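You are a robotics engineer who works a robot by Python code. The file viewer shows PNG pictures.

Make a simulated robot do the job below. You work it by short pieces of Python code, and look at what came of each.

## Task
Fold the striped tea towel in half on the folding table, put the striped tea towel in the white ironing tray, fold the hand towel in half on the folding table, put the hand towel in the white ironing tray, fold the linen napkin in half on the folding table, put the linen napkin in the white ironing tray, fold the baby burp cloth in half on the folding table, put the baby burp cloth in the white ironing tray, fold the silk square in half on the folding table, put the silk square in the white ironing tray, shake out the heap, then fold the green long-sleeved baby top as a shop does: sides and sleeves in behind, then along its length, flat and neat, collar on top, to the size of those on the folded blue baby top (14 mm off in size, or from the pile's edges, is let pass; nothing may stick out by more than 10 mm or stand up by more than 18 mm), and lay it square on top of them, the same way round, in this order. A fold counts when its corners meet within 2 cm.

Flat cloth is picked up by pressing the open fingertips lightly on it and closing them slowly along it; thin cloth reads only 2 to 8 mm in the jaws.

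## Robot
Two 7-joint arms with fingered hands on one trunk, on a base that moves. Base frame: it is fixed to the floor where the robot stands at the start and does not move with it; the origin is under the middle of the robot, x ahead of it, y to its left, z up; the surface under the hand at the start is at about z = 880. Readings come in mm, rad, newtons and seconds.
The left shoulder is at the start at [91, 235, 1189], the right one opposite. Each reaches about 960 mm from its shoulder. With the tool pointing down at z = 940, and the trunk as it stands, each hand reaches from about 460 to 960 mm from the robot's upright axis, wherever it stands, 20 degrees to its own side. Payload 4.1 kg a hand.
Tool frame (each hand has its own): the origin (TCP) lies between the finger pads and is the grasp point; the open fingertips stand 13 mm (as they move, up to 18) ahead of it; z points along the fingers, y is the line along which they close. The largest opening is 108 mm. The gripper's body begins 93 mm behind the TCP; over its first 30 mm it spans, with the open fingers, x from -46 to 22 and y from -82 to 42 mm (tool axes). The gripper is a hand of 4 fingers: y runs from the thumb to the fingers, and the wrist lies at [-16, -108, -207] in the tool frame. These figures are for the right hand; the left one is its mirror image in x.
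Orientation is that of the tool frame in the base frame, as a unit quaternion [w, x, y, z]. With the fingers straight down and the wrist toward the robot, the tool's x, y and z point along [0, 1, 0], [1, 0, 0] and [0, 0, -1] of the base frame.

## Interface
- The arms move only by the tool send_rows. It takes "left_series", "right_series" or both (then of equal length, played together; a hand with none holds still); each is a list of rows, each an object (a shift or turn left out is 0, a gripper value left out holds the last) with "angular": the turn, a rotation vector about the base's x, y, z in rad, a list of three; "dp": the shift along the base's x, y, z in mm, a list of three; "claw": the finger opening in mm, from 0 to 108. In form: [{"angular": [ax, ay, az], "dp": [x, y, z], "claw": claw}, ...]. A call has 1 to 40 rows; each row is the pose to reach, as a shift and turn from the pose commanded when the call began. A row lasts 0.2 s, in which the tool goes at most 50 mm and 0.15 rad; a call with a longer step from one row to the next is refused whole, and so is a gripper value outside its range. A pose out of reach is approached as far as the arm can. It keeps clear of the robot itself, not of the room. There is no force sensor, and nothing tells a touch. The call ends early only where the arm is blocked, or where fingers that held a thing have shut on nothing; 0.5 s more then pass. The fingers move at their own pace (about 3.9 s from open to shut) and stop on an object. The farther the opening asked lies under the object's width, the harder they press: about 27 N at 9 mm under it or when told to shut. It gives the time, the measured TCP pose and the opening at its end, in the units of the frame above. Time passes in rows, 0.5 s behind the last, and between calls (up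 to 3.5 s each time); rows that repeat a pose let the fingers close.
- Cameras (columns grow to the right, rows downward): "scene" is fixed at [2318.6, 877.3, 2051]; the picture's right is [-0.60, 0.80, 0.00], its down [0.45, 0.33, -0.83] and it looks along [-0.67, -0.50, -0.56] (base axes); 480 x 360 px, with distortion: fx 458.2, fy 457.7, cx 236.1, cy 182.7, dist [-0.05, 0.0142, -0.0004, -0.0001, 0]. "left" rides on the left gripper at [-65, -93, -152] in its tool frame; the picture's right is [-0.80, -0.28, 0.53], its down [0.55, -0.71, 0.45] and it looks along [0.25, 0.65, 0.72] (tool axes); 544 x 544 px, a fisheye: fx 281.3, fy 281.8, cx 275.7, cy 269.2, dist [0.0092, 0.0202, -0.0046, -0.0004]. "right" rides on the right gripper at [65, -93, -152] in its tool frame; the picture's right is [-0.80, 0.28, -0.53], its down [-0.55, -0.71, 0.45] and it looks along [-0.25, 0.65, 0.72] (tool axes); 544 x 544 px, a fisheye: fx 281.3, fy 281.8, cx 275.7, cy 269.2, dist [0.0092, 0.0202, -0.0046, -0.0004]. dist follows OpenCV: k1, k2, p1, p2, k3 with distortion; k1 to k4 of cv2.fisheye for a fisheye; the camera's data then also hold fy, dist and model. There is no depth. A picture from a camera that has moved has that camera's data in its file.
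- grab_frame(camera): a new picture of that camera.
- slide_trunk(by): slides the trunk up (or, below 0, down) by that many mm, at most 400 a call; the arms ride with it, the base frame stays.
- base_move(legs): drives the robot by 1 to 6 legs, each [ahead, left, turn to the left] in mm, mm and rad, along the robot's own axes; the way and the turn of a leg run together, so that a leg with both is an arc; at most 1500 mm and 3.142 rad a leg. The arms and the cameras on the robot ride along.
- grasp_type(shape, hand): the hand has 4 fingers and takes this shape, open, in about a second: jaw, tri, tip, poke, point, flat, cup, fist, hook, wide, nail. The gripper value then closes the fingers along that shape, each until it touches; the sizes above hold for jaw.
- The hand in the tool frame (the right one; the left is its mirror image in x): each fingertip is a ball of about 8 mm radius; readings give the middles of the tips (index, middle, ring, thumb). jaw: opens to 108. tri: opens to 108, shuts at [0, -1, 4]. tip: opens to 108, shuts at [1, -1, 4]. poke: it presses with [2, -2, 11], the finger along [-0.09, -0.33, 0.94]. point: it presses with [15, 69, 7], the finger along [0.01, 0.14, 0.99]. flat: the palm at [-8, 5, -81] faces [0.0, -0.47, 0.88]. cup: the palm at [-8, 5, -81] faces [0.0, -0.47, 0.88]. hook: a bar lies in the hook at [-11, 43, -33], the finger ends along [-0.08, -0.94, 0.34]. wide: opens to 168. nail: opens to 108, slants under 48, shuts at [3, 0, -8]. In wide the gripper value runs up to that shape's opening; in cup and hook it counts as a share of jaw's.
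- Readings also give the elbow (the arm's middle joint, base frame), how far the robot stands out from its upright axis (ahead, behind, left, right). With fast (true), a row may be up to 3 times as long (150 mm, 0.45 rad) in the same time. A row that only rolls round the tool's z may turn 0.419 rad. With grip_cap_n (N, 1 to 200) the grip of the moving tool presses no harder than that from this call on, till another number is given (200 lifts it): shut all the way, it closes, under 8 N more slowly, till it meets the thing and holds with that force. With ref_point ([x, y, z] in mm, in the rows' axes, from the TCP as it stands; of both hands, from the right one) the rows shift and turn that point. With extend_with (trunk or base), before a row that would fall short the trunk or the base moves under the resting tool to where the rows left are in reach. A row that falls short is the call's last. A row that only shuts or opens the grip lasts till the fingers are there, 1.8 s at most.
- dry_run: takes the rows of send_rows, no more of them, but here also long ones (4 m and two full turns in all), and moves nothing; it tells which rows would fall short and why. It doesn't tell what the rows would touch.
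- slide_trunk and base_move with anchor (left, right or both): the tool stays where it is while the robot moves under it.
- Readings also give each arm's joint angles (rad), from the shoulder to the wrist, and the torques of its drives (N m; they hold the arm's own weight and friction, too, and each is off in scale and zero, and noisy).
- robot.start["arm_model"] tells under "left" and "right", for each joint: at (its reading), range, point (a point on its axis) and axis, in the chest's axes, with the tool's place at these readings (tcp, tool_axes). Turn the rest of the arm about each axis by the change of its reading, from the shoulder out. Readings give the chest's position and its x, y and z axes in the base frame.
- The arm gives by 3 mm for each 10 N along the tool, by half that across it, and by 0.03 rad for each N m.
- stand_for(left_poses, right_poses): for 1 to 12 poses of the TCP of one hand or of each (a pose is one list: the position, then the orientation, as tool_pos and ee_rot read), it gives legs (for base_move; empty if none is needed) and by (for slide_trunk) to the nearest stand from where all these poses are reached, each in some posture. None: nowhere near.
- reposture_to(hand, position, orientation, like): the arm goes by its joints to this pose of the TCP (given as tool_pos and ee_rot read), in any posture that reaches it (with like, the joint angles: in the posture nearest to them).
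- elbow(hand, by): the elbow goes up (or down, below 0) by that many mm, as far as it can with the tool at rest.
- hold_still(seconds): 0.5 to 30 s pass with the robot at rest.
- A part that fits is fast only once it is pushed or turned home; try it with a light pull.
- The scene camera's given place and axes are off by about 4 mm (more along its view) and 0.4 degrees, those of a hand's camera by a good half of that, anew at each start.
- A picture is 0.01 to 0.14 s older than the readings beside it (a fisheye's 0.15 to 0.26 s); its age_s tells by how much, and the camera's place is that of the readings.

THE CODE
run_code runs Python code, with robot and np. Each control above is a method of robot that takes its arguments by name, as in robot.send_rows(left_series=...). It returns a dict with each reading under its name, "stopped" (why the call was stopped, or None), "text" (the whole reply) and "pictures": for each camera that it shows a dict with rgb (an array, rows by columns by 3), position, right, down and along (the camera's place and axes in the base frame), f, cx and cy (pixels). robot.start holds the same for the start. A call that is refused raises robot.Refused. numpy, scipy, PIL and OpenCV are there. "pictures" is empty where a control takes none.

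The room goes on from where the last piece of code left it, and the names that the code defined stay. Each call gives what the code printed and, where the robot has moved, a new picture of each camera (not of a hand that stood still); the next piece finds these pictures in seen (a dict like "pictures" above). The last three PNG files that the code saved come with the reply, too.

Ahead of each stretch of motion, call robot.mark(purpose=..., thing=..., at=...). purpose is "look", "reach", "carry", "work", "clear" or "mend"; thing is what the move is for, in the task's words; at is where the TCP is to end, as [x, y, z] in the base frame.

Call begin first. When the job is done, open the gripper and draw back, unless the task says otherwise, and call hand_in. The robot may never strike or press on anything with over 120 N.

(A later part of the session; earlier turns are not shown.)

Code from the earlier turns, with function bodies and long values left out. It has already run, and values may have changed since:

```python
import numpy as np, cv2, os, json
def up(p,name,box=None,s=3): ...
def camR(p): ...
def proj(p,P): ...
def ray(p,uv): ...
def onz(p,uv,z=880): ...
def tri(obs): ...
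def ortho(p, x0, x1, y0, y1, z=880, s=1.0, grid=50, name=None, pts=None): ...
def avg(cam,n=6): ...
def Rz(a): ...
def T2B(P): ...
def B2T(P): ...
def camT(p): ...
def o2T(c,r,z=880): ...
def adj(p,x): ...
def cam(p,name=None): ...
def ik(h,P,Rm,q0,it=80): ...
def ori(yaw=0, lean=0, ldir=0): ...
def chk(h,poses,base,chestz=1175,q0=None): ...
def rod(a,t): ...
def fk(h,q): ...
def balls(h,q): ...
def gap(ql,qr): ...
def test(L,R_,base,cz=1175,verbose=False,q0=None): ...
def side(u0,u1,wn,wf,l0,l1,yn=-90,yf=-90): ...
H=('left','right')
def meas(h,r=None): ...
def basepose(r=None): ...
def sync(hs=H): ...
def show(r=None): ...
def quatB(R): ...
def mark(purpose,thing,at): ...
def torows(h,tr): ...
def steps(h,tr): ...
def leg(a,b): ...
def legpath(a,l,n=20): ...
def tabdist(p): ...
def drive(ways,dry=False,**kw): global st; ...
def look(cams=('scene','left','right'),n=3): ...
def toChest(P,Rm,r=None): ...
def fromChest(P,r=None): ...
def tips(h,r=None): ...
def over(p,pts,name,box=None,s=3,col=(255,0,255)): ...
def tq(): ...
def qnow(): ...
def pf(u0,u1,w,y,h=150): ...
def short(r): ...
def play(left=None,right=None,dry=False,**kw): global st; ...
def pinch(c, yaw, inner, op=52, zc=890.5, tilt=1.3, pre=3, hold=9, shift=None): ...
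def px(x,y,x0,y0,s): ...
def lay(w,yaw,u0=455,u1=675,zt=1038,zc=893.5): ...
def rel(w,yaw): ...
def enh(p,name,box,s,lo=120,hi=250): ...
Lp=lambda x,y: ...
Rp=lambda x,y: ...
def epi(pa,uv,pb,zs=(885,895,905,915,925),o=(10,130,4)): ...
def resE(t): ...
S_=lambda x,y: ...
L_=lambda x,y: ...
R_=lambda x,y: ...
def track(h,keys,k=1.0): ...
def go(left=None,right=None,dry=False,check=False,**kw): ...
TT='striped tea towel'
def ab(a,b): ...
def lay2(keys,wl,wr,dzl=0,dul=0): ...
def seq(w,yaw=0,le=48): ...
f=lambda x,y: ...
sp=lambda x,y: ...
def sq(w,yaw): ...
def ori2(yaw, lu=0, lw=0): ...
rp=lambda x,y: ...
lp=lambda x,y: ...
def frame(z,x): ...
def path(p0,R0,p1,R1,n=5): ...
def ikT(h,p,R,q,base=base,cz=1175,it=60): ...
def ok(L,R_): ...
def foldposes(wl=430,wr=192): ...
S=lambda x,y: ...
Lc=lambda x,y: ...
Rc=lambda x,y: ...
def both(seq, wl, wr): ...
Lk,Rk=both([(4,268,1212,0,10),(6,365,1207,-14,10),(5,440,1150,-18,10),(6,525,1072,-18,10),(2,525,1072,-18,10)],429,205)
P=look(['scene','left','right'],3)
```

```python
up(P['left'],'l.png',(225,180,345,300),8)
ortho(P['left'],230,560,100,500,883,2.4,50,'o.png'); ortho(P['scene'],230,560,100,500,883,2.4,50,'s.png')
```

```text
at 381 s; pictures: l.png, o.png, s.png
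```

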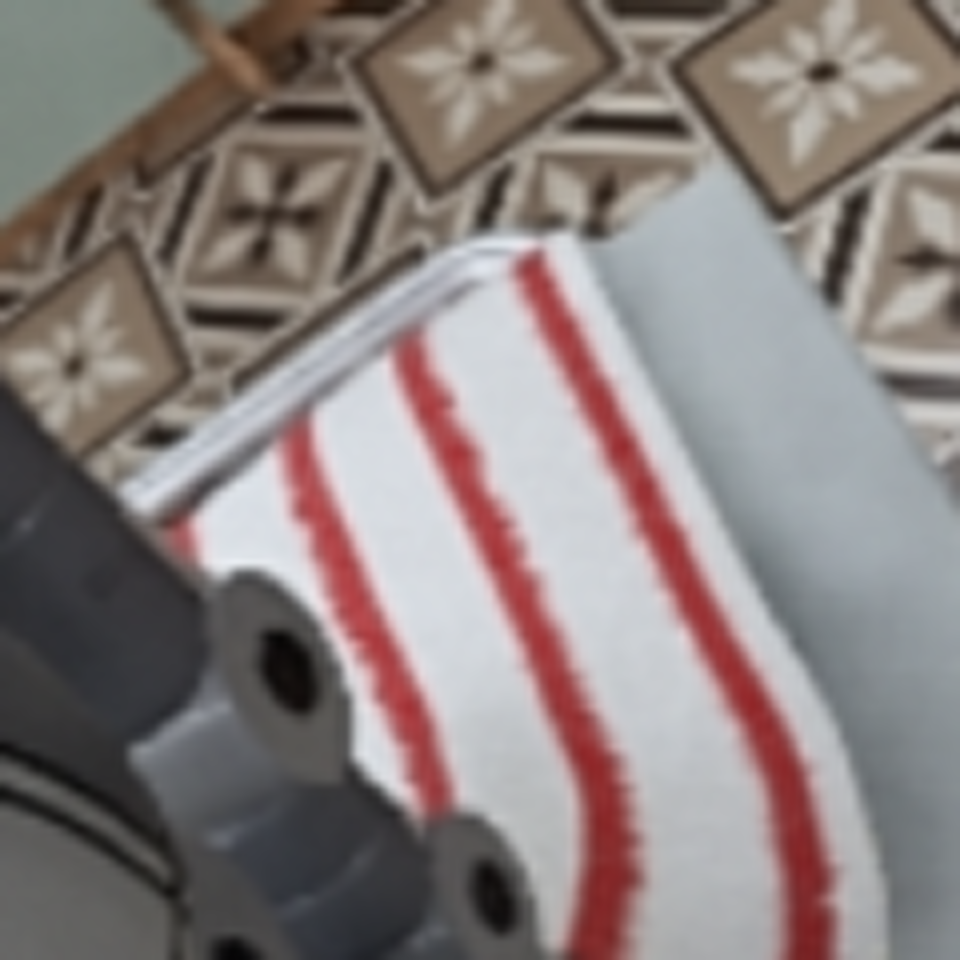

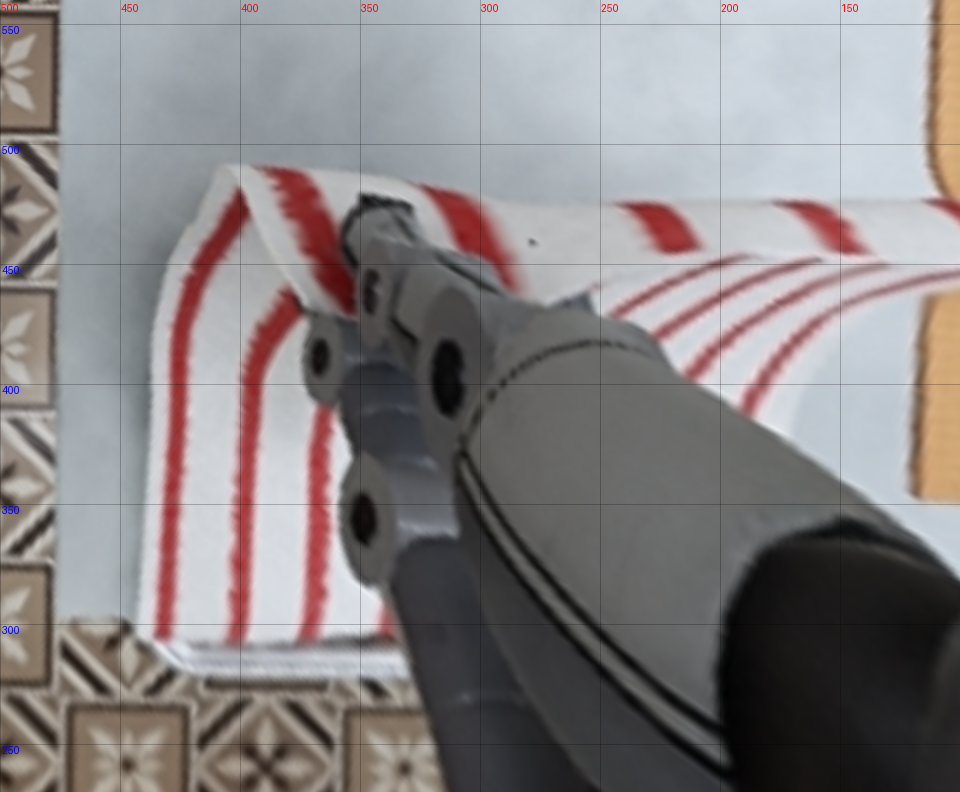

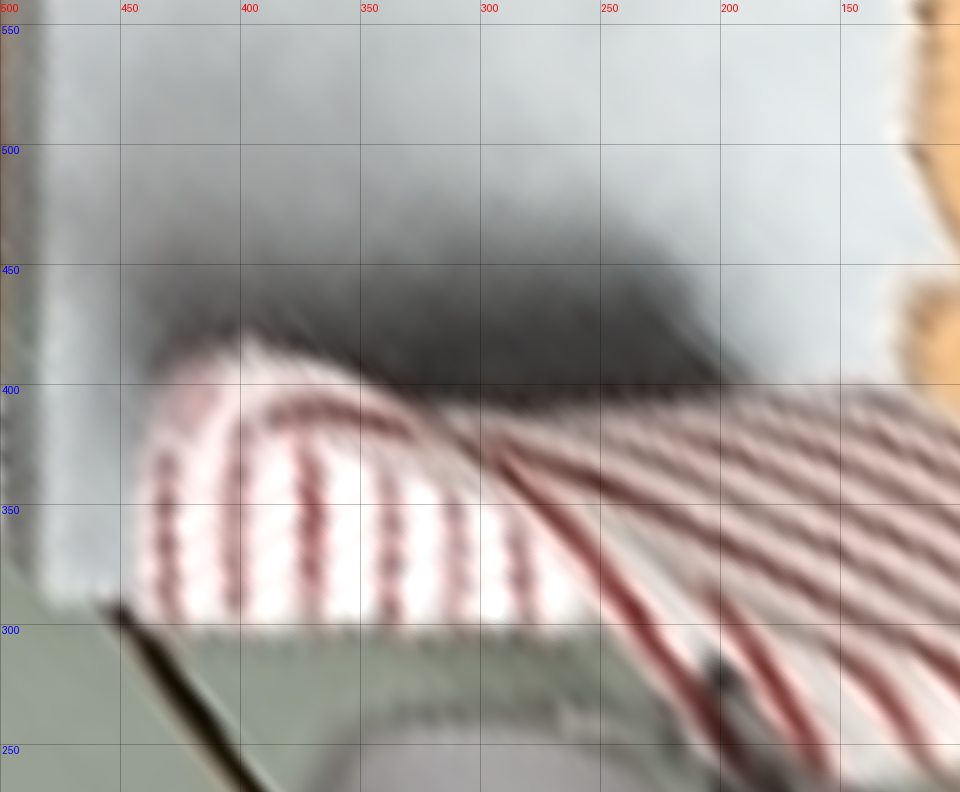

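```python
Lk,Rk=both([(3,495,1058,-18,12),(4,435,1028,-18,20),(4,370,974,-18,30),(4,325,932,-18,38),(2,325,932,-18,38)],429,205)
mark('work',TT,(325,187,932))
r=go(Lk,Rk,check=True)
P=look(['scene','left','right'],3)
up(P['scene'],'s.png',(300,110,410,210),8); up(P['left'],'l.png',None,2); up(P['right'],'r.png',None,2)
```

```text
t 384.5 stopped None base [177.9 863.4 -60.7] chest z 1175.0
  left [324.2 410.2 931.7] off cmd [-0.8 -0.8 -0.3] rot 0.002 open 0.0 q [ 1.84  0.34 -1.62  1.93  1.71 -1.17 -0.18]
  right [323.9 187.7 931.8] off cmd [-1.1  0.7 -0.2] rot 0.002 open 0.0 q [ 0.83  1.22 -0.91  1.81  2.42 -0.38 -1.09]
at 384 s; pictures: scene, right, left, s.png, l.png, r.png
```

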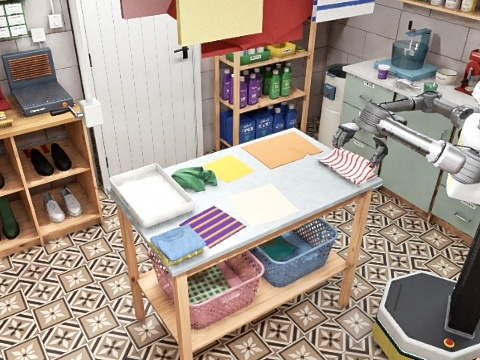

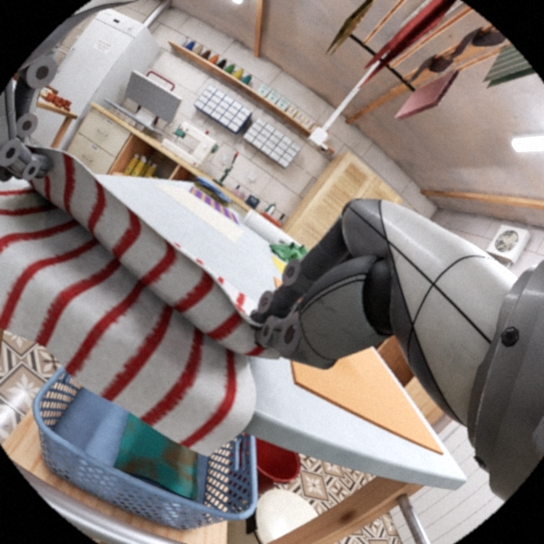

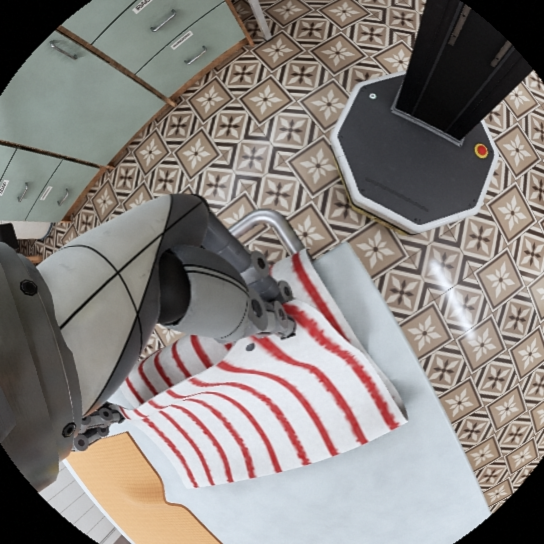

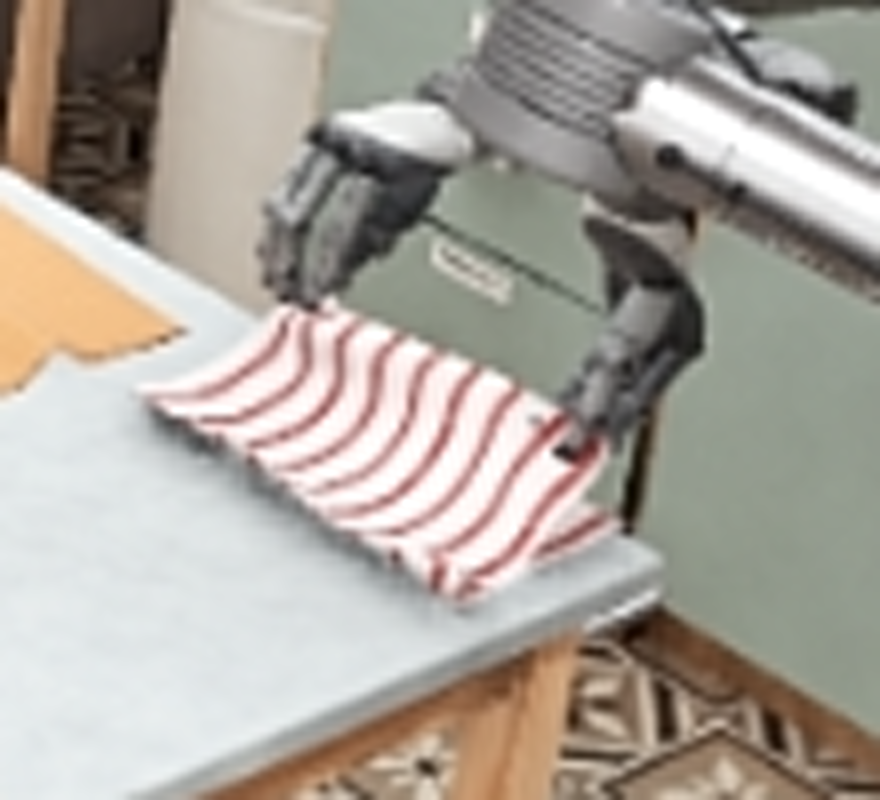

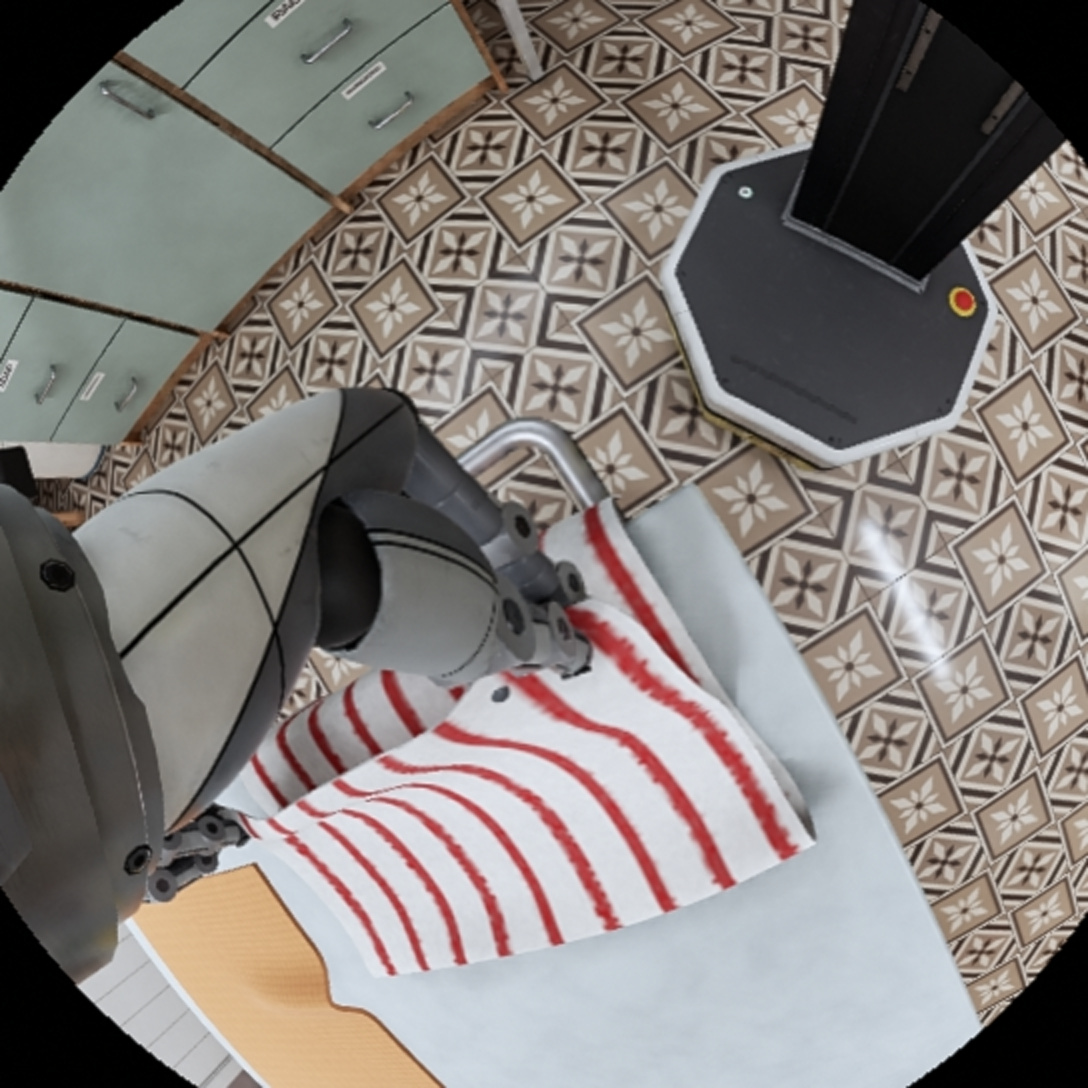

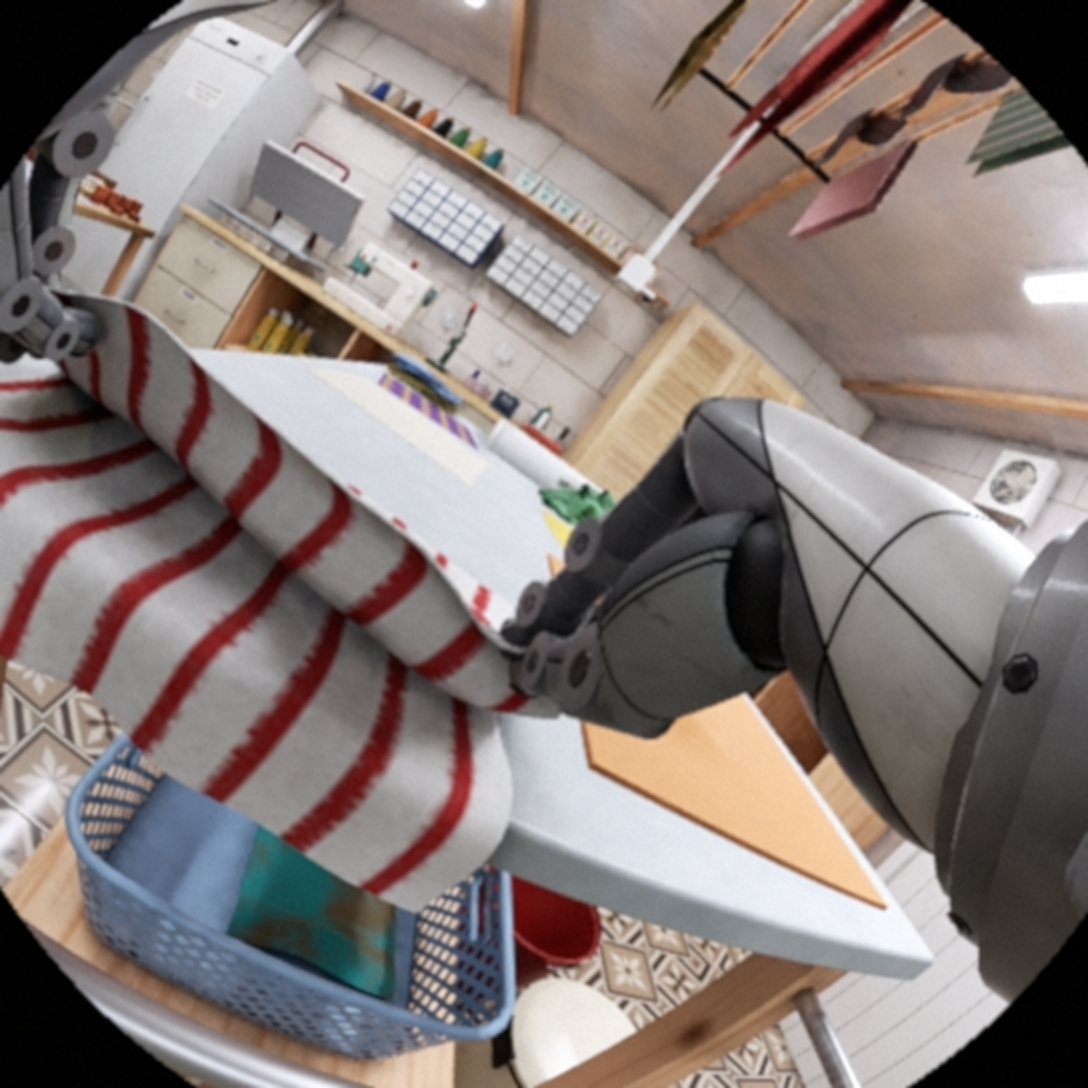

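```python
def onu(p,uv,u):
    r=ray(p,uv)[0]; o=np.asarray(p['position'],float); return o+r*(u-o[0])/r[0]
for u in (285,292): print(np.round(onu(P['right'],(207,455.5),u)),np.round(onu(P['right'],(2,327),u)))
PF=P
Lk,Rk=both([(4,400,998,-18,25),(4,490,1030,-18,10),(4,565,1008,-18,5),(4,608,990,-18,0),(2,608,990,-18,0)],429,205)
mark('mend',TT,(608,187,990))
r=go(Lk,Rk,check=True)
P=look(['scene','left','right'],3)
ortho(P['left'],230,660,100,500,883,2.2,50,'o.png'); ortho(P['scene'],230,660,100,500,883,2.2,50,'s.png')
```

```text
[285. 177. 834.] [285. 344. 837.]
[292. 173. 826.] [292. 349. 828.]
t 388.6 stopped None base [177.9 863.4 -60.7] chest z 1175.1
  left [610.  411.6 989.4] off cmd [ 2.   0.6 -0.6] rot 0.003 open 0.0 q [ 1.44  1.01 -1.25  1.64  2.27 -1.32 -1.23]
  right [609.4 188.  989.5] off cmd [ 1.4  1.  -0.5] rot 0.003 open 0.0 q [ 1.73  0.43 -1.64  0.98  2.12 -0.76 -0.32]
at 389 s; pictures: scene, right, left, o.png, s.png
```

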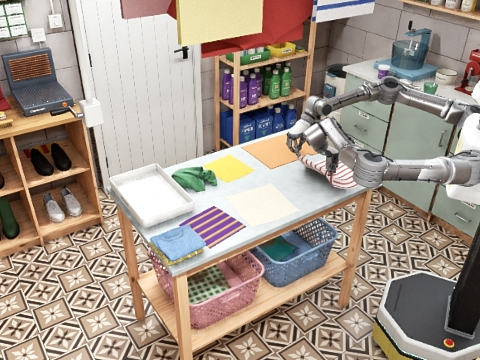

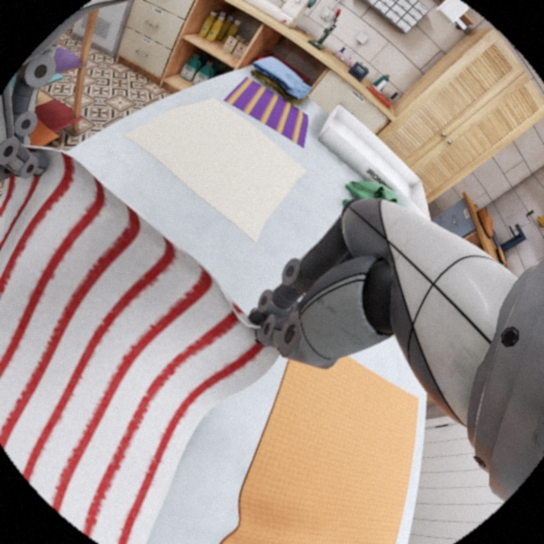

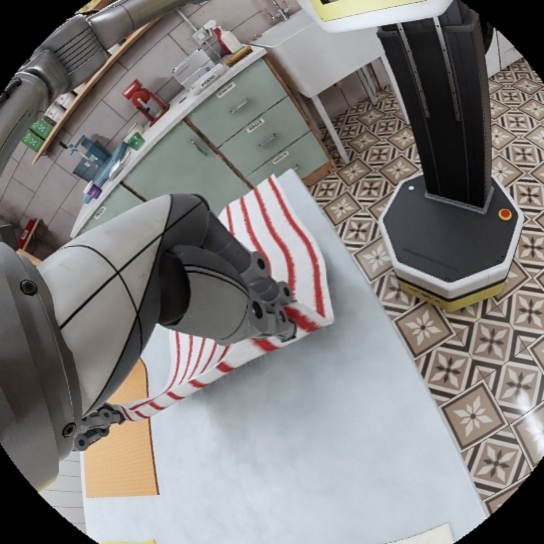

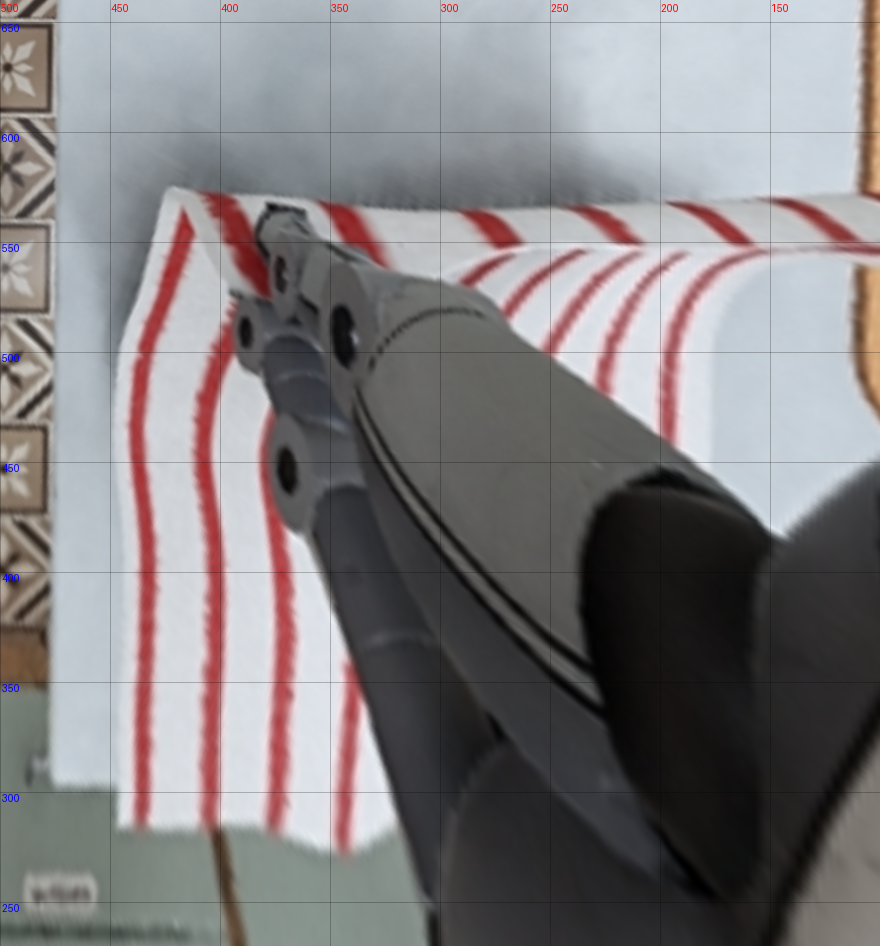

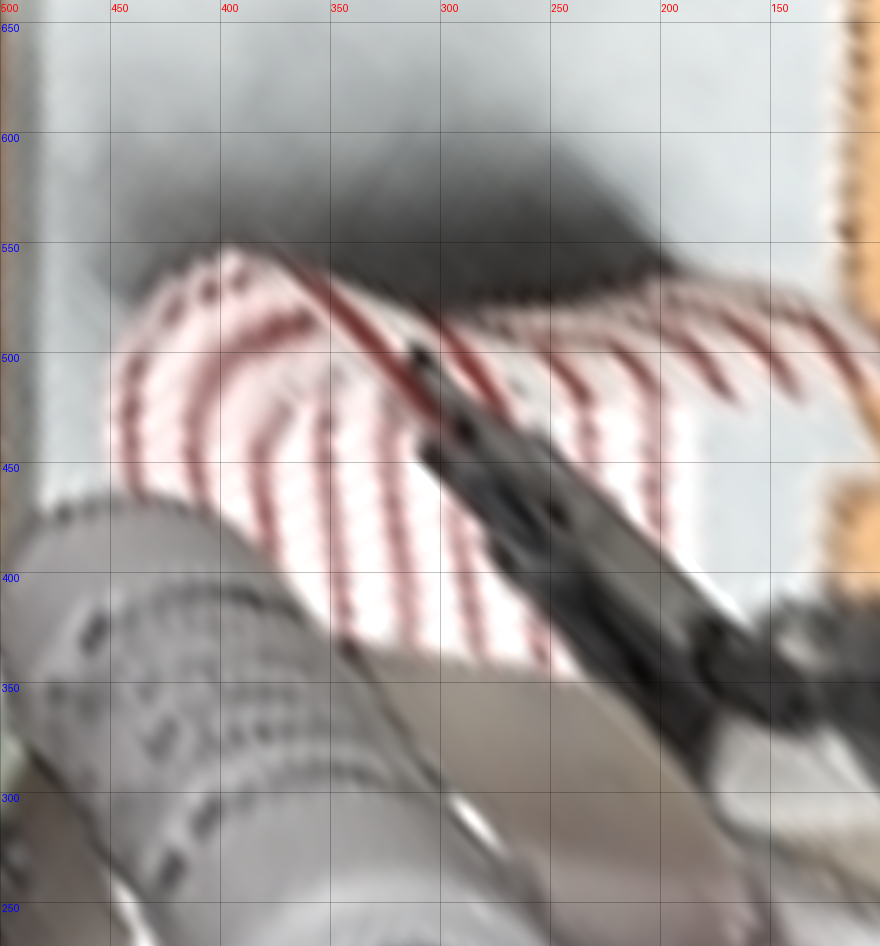

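```python
Lk,Rk=both([(3,555,1028,-16,5),(3,495,1058,-15,12),(4,432,1032,-15,20),(4,368,977,-15,30),(4,318,930,-15,38),(2,318,930,-15,38)],429,205)
mark('work',TT,(318,190,930))
r=go(Lk,Rk,check=True)
P=look(['scene','left','right'],3)
ortho(P['left'],230,560,100,500,883,2.4,50,'o.png'); up(P['left'],'l.png',(90,220,440,510),3); up(P['right'],'r.png',(0,120,330,470),3)
```

```text
t 393.1 stopped None base [177.9 863.4 -60.7] chest z 1174.9
  left [318.1 413.4 929.3] off cmd [ 0.1 -0.6 -0.7] rot 0.007 open 0.0 q [ 1.84  0.33 -1.63  1.93  1.71 -1.16 -0.17]
  right [316.5 189.5 928.9] off cmd [-1.5 -0.5 -1.1] rot 0.005 open 0.0 q [ 0.81  1.23 -0.9   1.82  2.42 -0.38 -1.1 ]
at 393 s; pictures: scene, right, left, o.png, l.png, r.png
```

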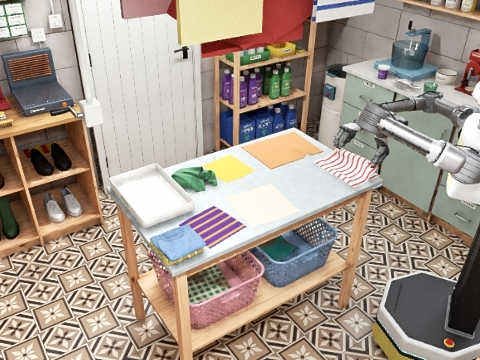

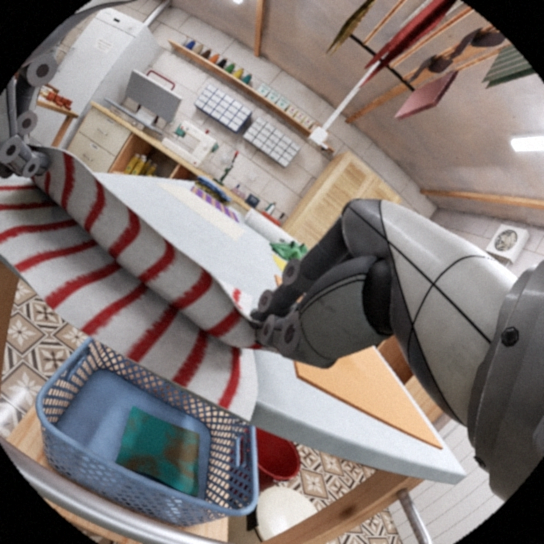

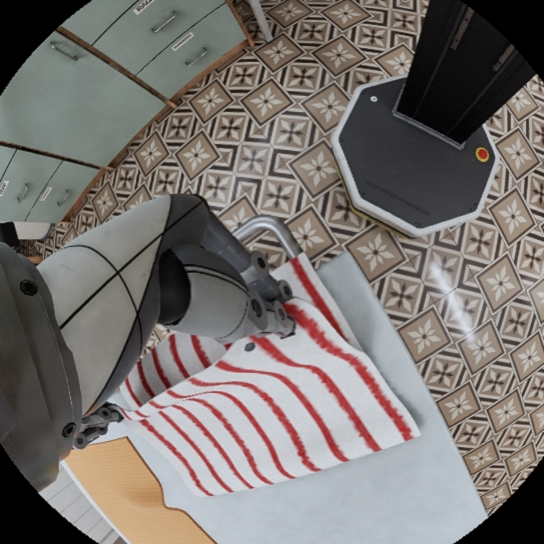

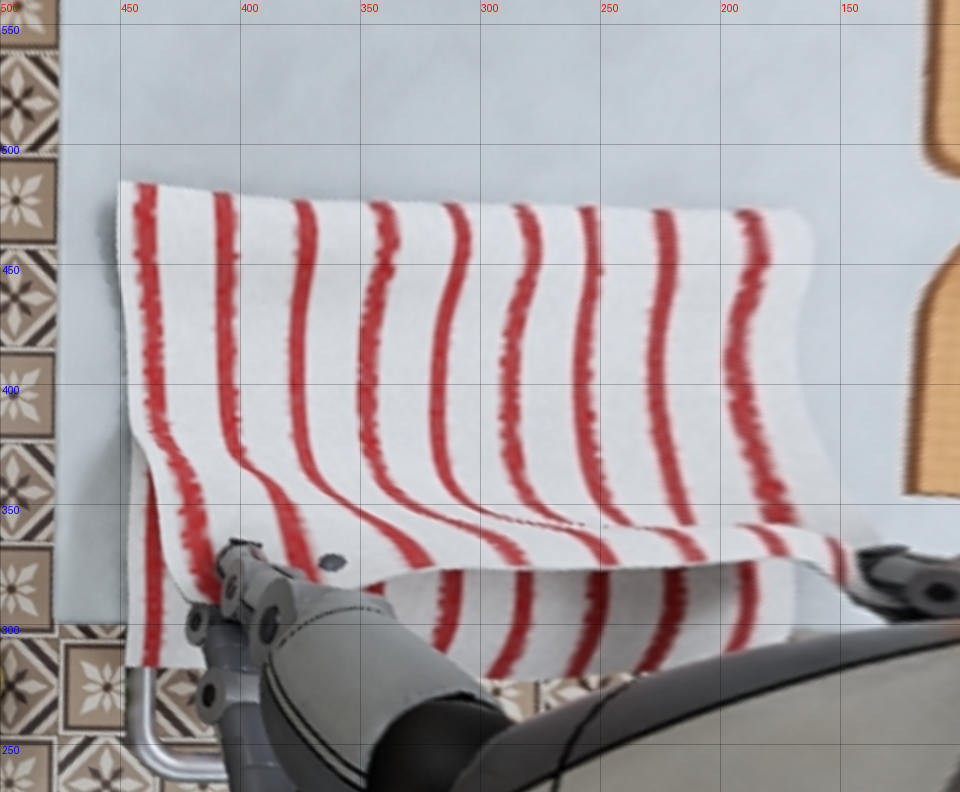

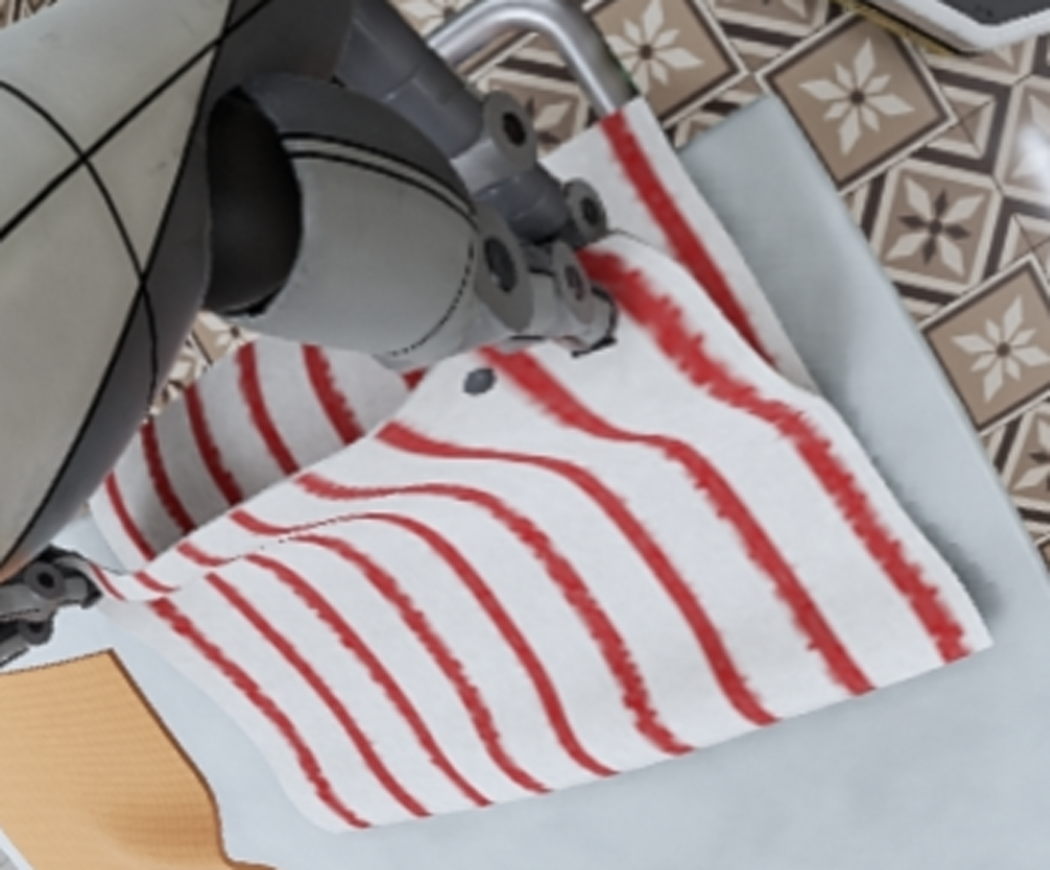

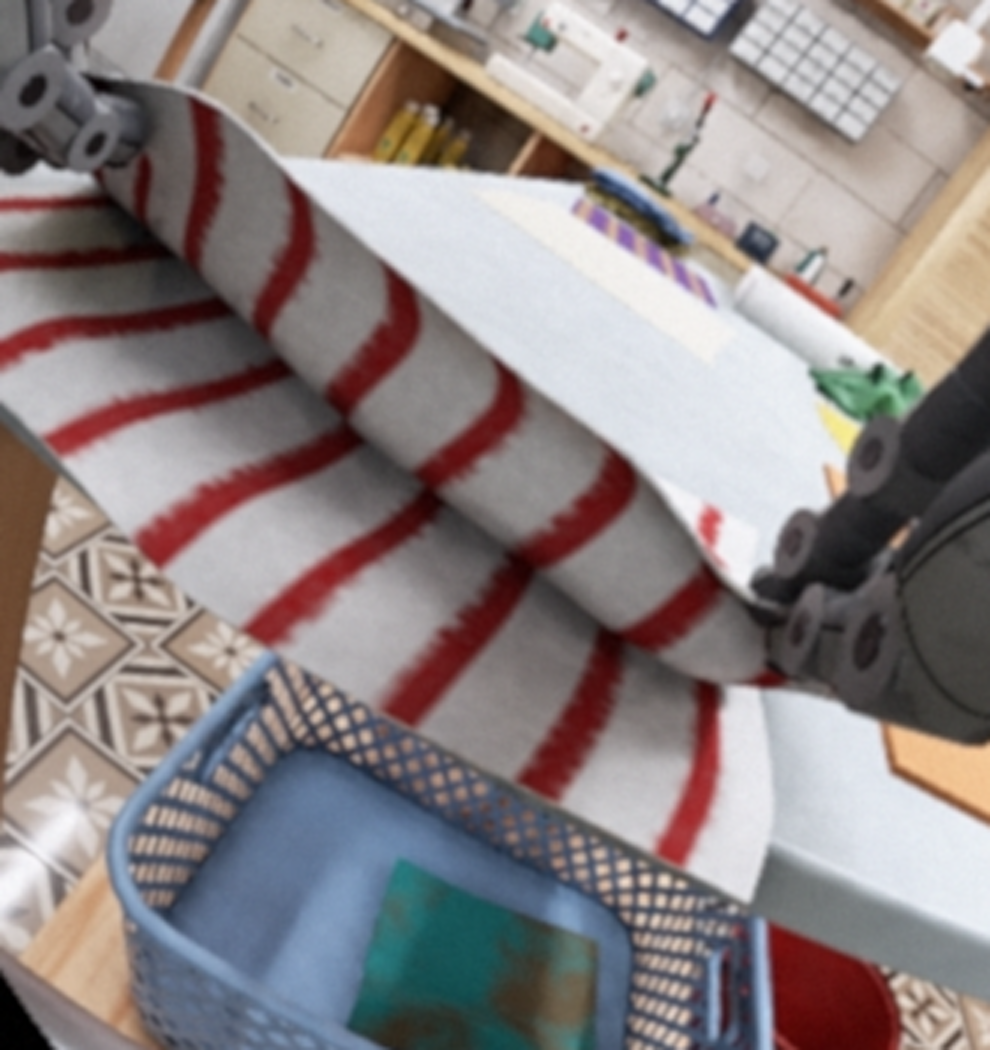

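```python
def onw(p,uv,w):
    r=ray(p,uv)[0]; o=np.asarray(p['position'],float); return o+r*(w-o[1])/r[1]
print('lower right corner',[np.round(onu(P['right'],px(752,902,0,120,3),u)) for u in (280,285,290)])
mark('work',TT,(292,190,902))
Lk=[(4,(297,415,902),ori(180,42,180),0),(1,None,None,0),(1,None,None,24),(2,None,None,24)]
Rk=[(4,(293,191,902),ori(0,42,180),0),(1,None,None,0),(1,None,None,24),(2,None,None,24)]
r=go(Lk,Rk,check=True)
mark('clear',TT,(262,191,903))
r=go([(5,(262,420,903),ori(180,55,180),34),(1,None,None,34)],[(5,(260,193,903),ori(0,55,180),34),(1,None,None,34)],check=True)
P=look(['scene','left','right'],3)
ortho(P['left'],230,560,100,500,885,2.4,50,'o.png'); up(P['left'],'l.png',(90,220,440,510),3); up(P['right'],'r.png',(0,120,330,470),3)
```

```text
lower right corner [array([280., 174., 879.]), array([285., 170., 875.]), array([290., 167., 870.])]
t 395.4 stopped None base [177.9 863.4 -60.7] chest z 1175.6
  left [296.7 414.6 901.5] off cmd [-0.3 -0.4 -0.5] rot 0.004 open 23.5 q [ 1.84  0.22 -1.67  1.87  1.67 -1.18 -0.11]
  right [292.  190.2 901.9] off cmd [-1.  -0.8 -0.1] rot 0.007 open 23.3 q [ 0.58  1.16 -0.66  1.78  2.43 -0.48 -1.23]
t 397.1 stopped None base [178.  863.3 -60.7] chest z 1174.9
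  left [261.7 419.9 902.9] off cmd [-0.3 -0.1 -0.1] rot 0.006 open 34.3 q [ 1.94  0.   -1.7   1.74  1.74 -1.32 -0.04]
  right [259.6 192.7 902.8] off cmd [-0.4 -0.3 -0.2] rot 0.003 open 31.3 q [ 0.3   0.96 -0.25  1.7   2.46 -0.73 -1.4 ]
at 397 s; pictures: scene, right, left, o.png, l.png, r.png
```

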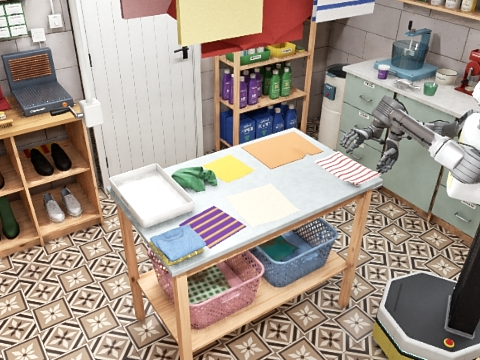

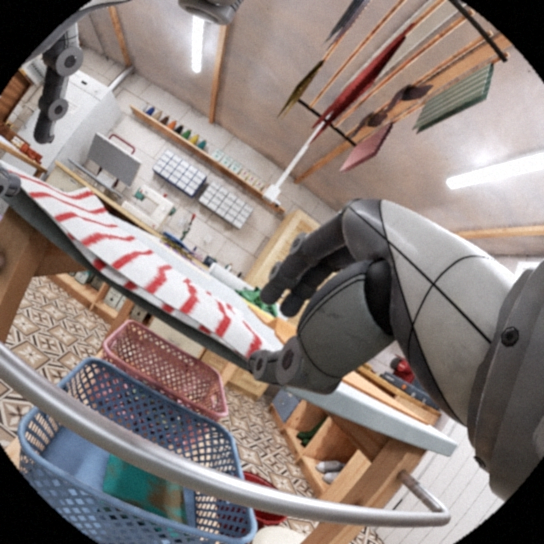

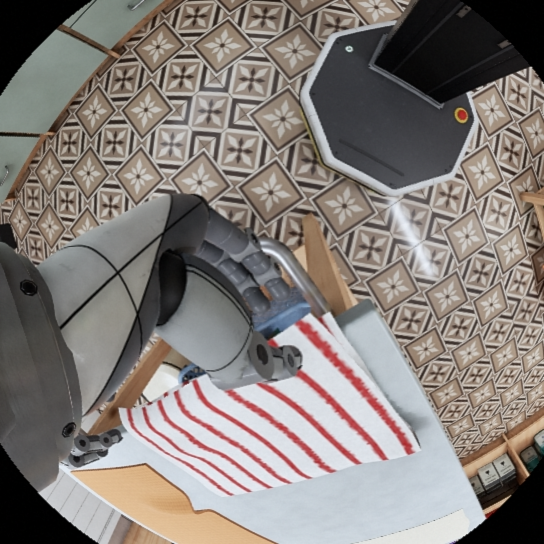

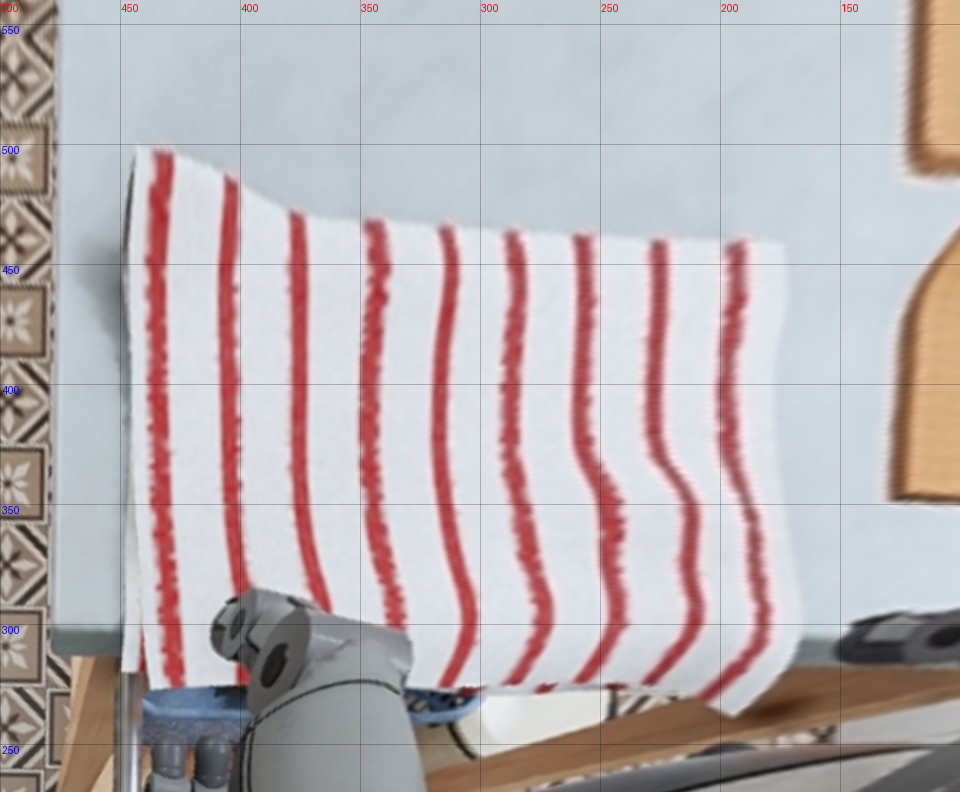

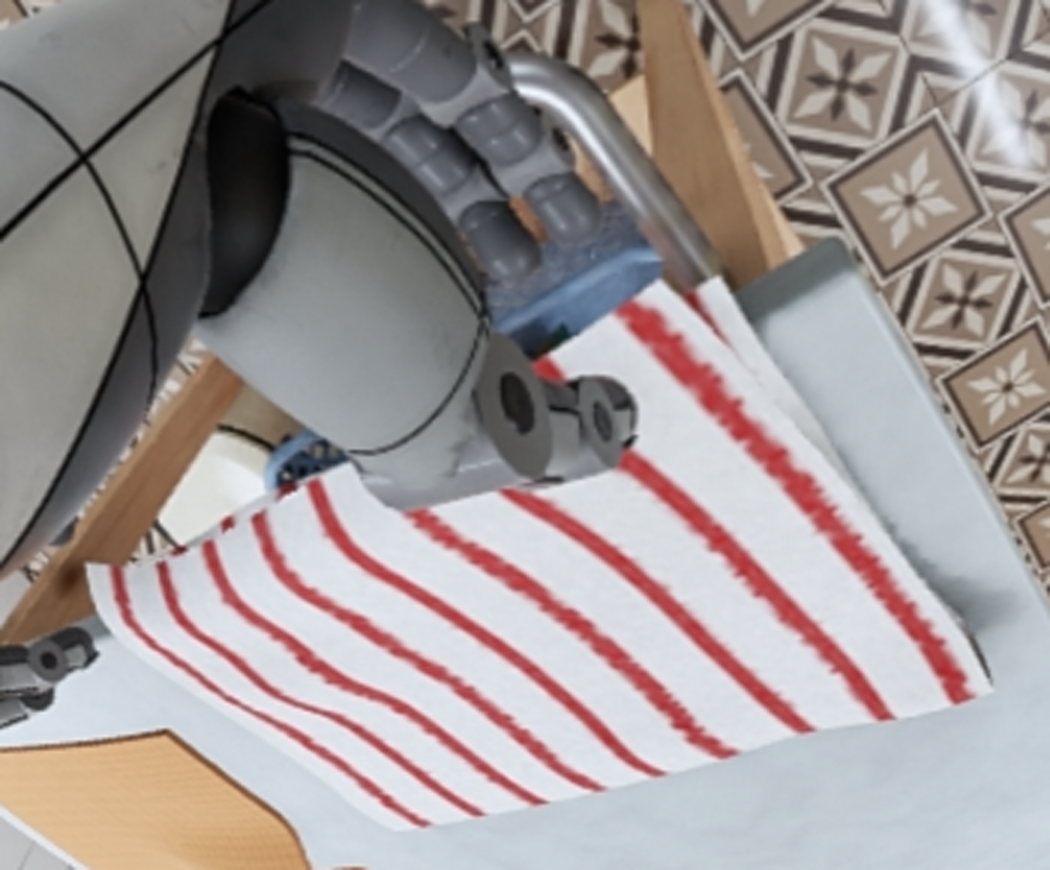

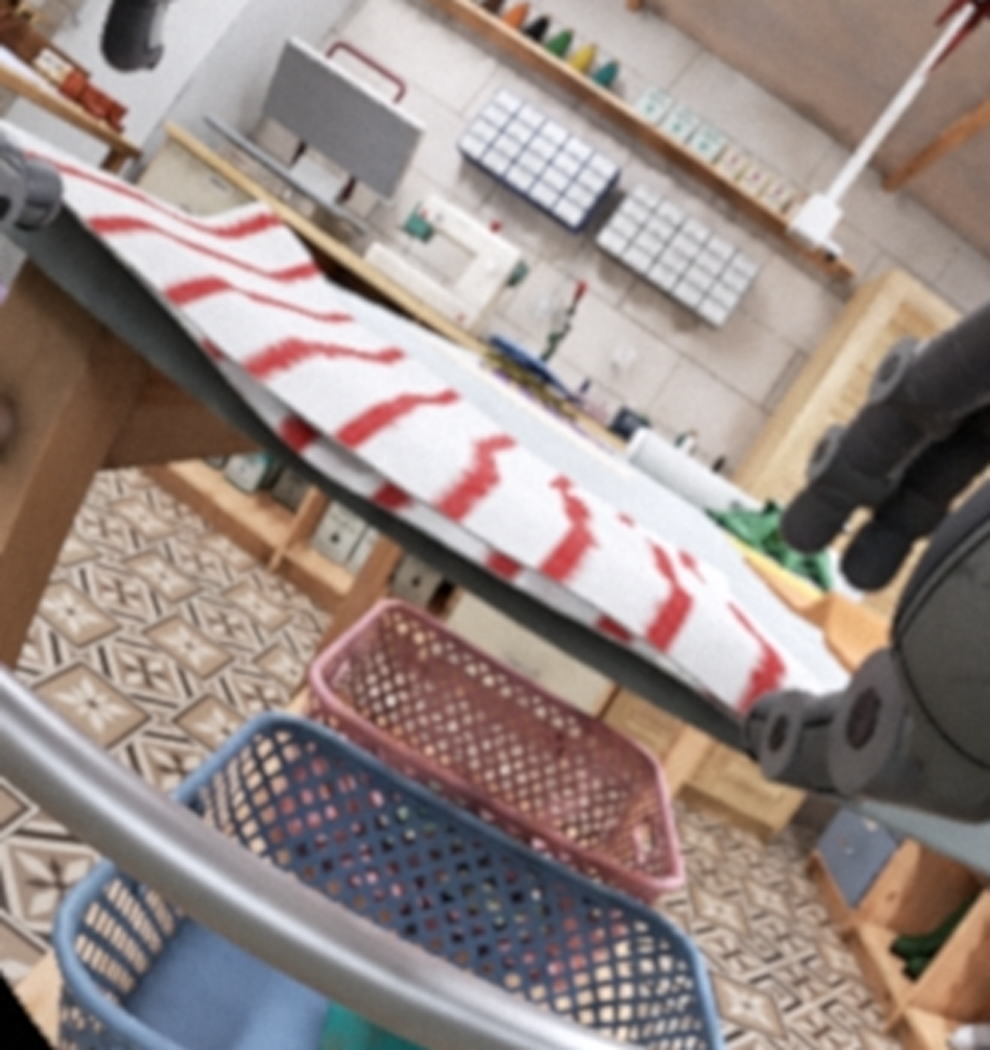

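```python
Lc=lambda x,y:(P['left'],px(x,y,90,220,3)); Rc=lambda x,y:(P['right'],px(x,y,0,120,3))
for n,a,b in [('top9',(118,567),(748,705)),('top8',(163,563),(657,645)),('top7',(209,542),(553,576)),('top6',(262,514),(452,513)),('top5',(317,481),(349,438)),('bot7',(228,521),(499,567)),('bot6',(287,487),(384,500))]:
    X,e=tri([Lc(*a),Rc(*b)]); print(n,np.round(X),e)
for h in H: print(h,np.round(tips(h)-meas(h)[0],1).tolist())
print(np.round(onz(P['left'],px(660,281,90,220,3),888)),np.round(onz(P['left'],px(722,277,90,220,3),883)),[np.round(onz(P['left'],px(87,563,90,220,3),z)) for z in (870,880)])
```

```text
top9 [273. 191. 875.] [1.3, 1.3]
top8 [280. 216. 876.] [1.0, 1.0]
top7 [281. 246. 876.] [1.3, 1.3]
top6 [281. 275. 875.] [2.0, 2.0]
top5 [280. 305. 876.] [2.1, 2.1]
bot7 [278. 258. 872.] [0.8, 0.8]
bot6 [279. 289. 870.] [0.9, 0.9]
left [[-10.5, 9.3, -21.8], [-9.8, -10.1, -22.5], [-13.6, -28.4, -20.3], [16.3, -2.6, 18.0]]
right [[17.1, 9.7, 17.0], [17.7, -9.2, 16.9], [14.9, -27.6, 20.3], [-11.7, -2.1, -22.4]]
[272. 438. 888.] [282. 449. 883.] [array([267., 171., 870.]), array([263., 187., 880.])]
at 397 s; pictures: none, as the robot has not moved
```

```python
P=look(['left','right'],8)
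enh(P['left'],'l.png',(105,365,205,445),10,60,255); enh(P['right'],'r.png',(170,300,290,390),8,30,255)
```

```text
at 397 s; pictures: l.png, r.png
```

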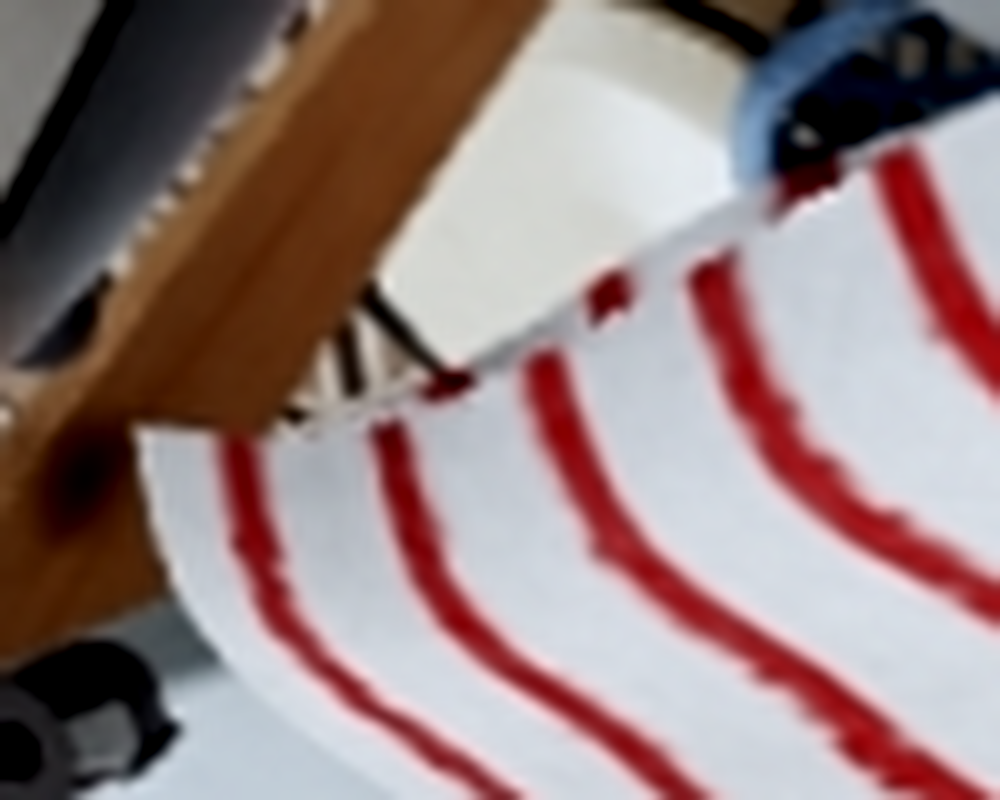

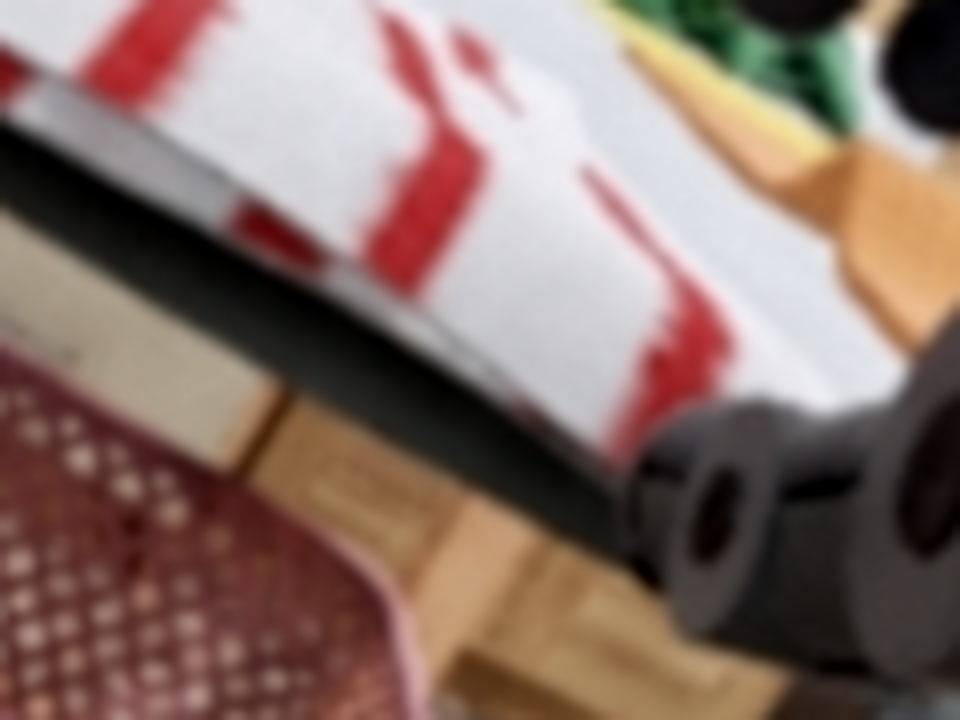

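```python
mark('reach',TT,(294,197,886))
Lk=[(3,(268,424,880),None,34),(3,(299,424,878),None,34),(1,(300,424,874),None,34),(1,None,None,34),(3,(290,424,874),None,34),(1,None,None,34)]
Rk=[(3,(266,198,880),None,34),(3,(299,198,879),None,34),(1,(300,198,875),None,34),(1,None,None,34),(3,(291,198,875),None,34),(1,None,None,34)]
r=go(Lk,Rk,check=True)
P=look(['left','right'],3)
up(P['left'],'l.png',(90,220,440,510),3); up(P['right'],'r.png',(0,120,330,470),3)
```

```text
t 399.6 stopped None base [177.9 863.4 -60.7] chest z 1175.4
  left [289.1 424.1 874. ] off cmd [-0.9  0.1  0. ] rot 0.007 open 34.3 q [ 1.89  0.03 -1.77  1.78  1.67 -1.28 -0.03]
  right [289.7 197.2 874.3] off cmd [-1.3 -0.8 -0.7] rot 0.003 open 31.3 q [ 0.32  0.88 -0.3   1.66  2.41 -0.71 -1.42]
at 400 s; pictures: scene, right, left, l.png, r.png
```

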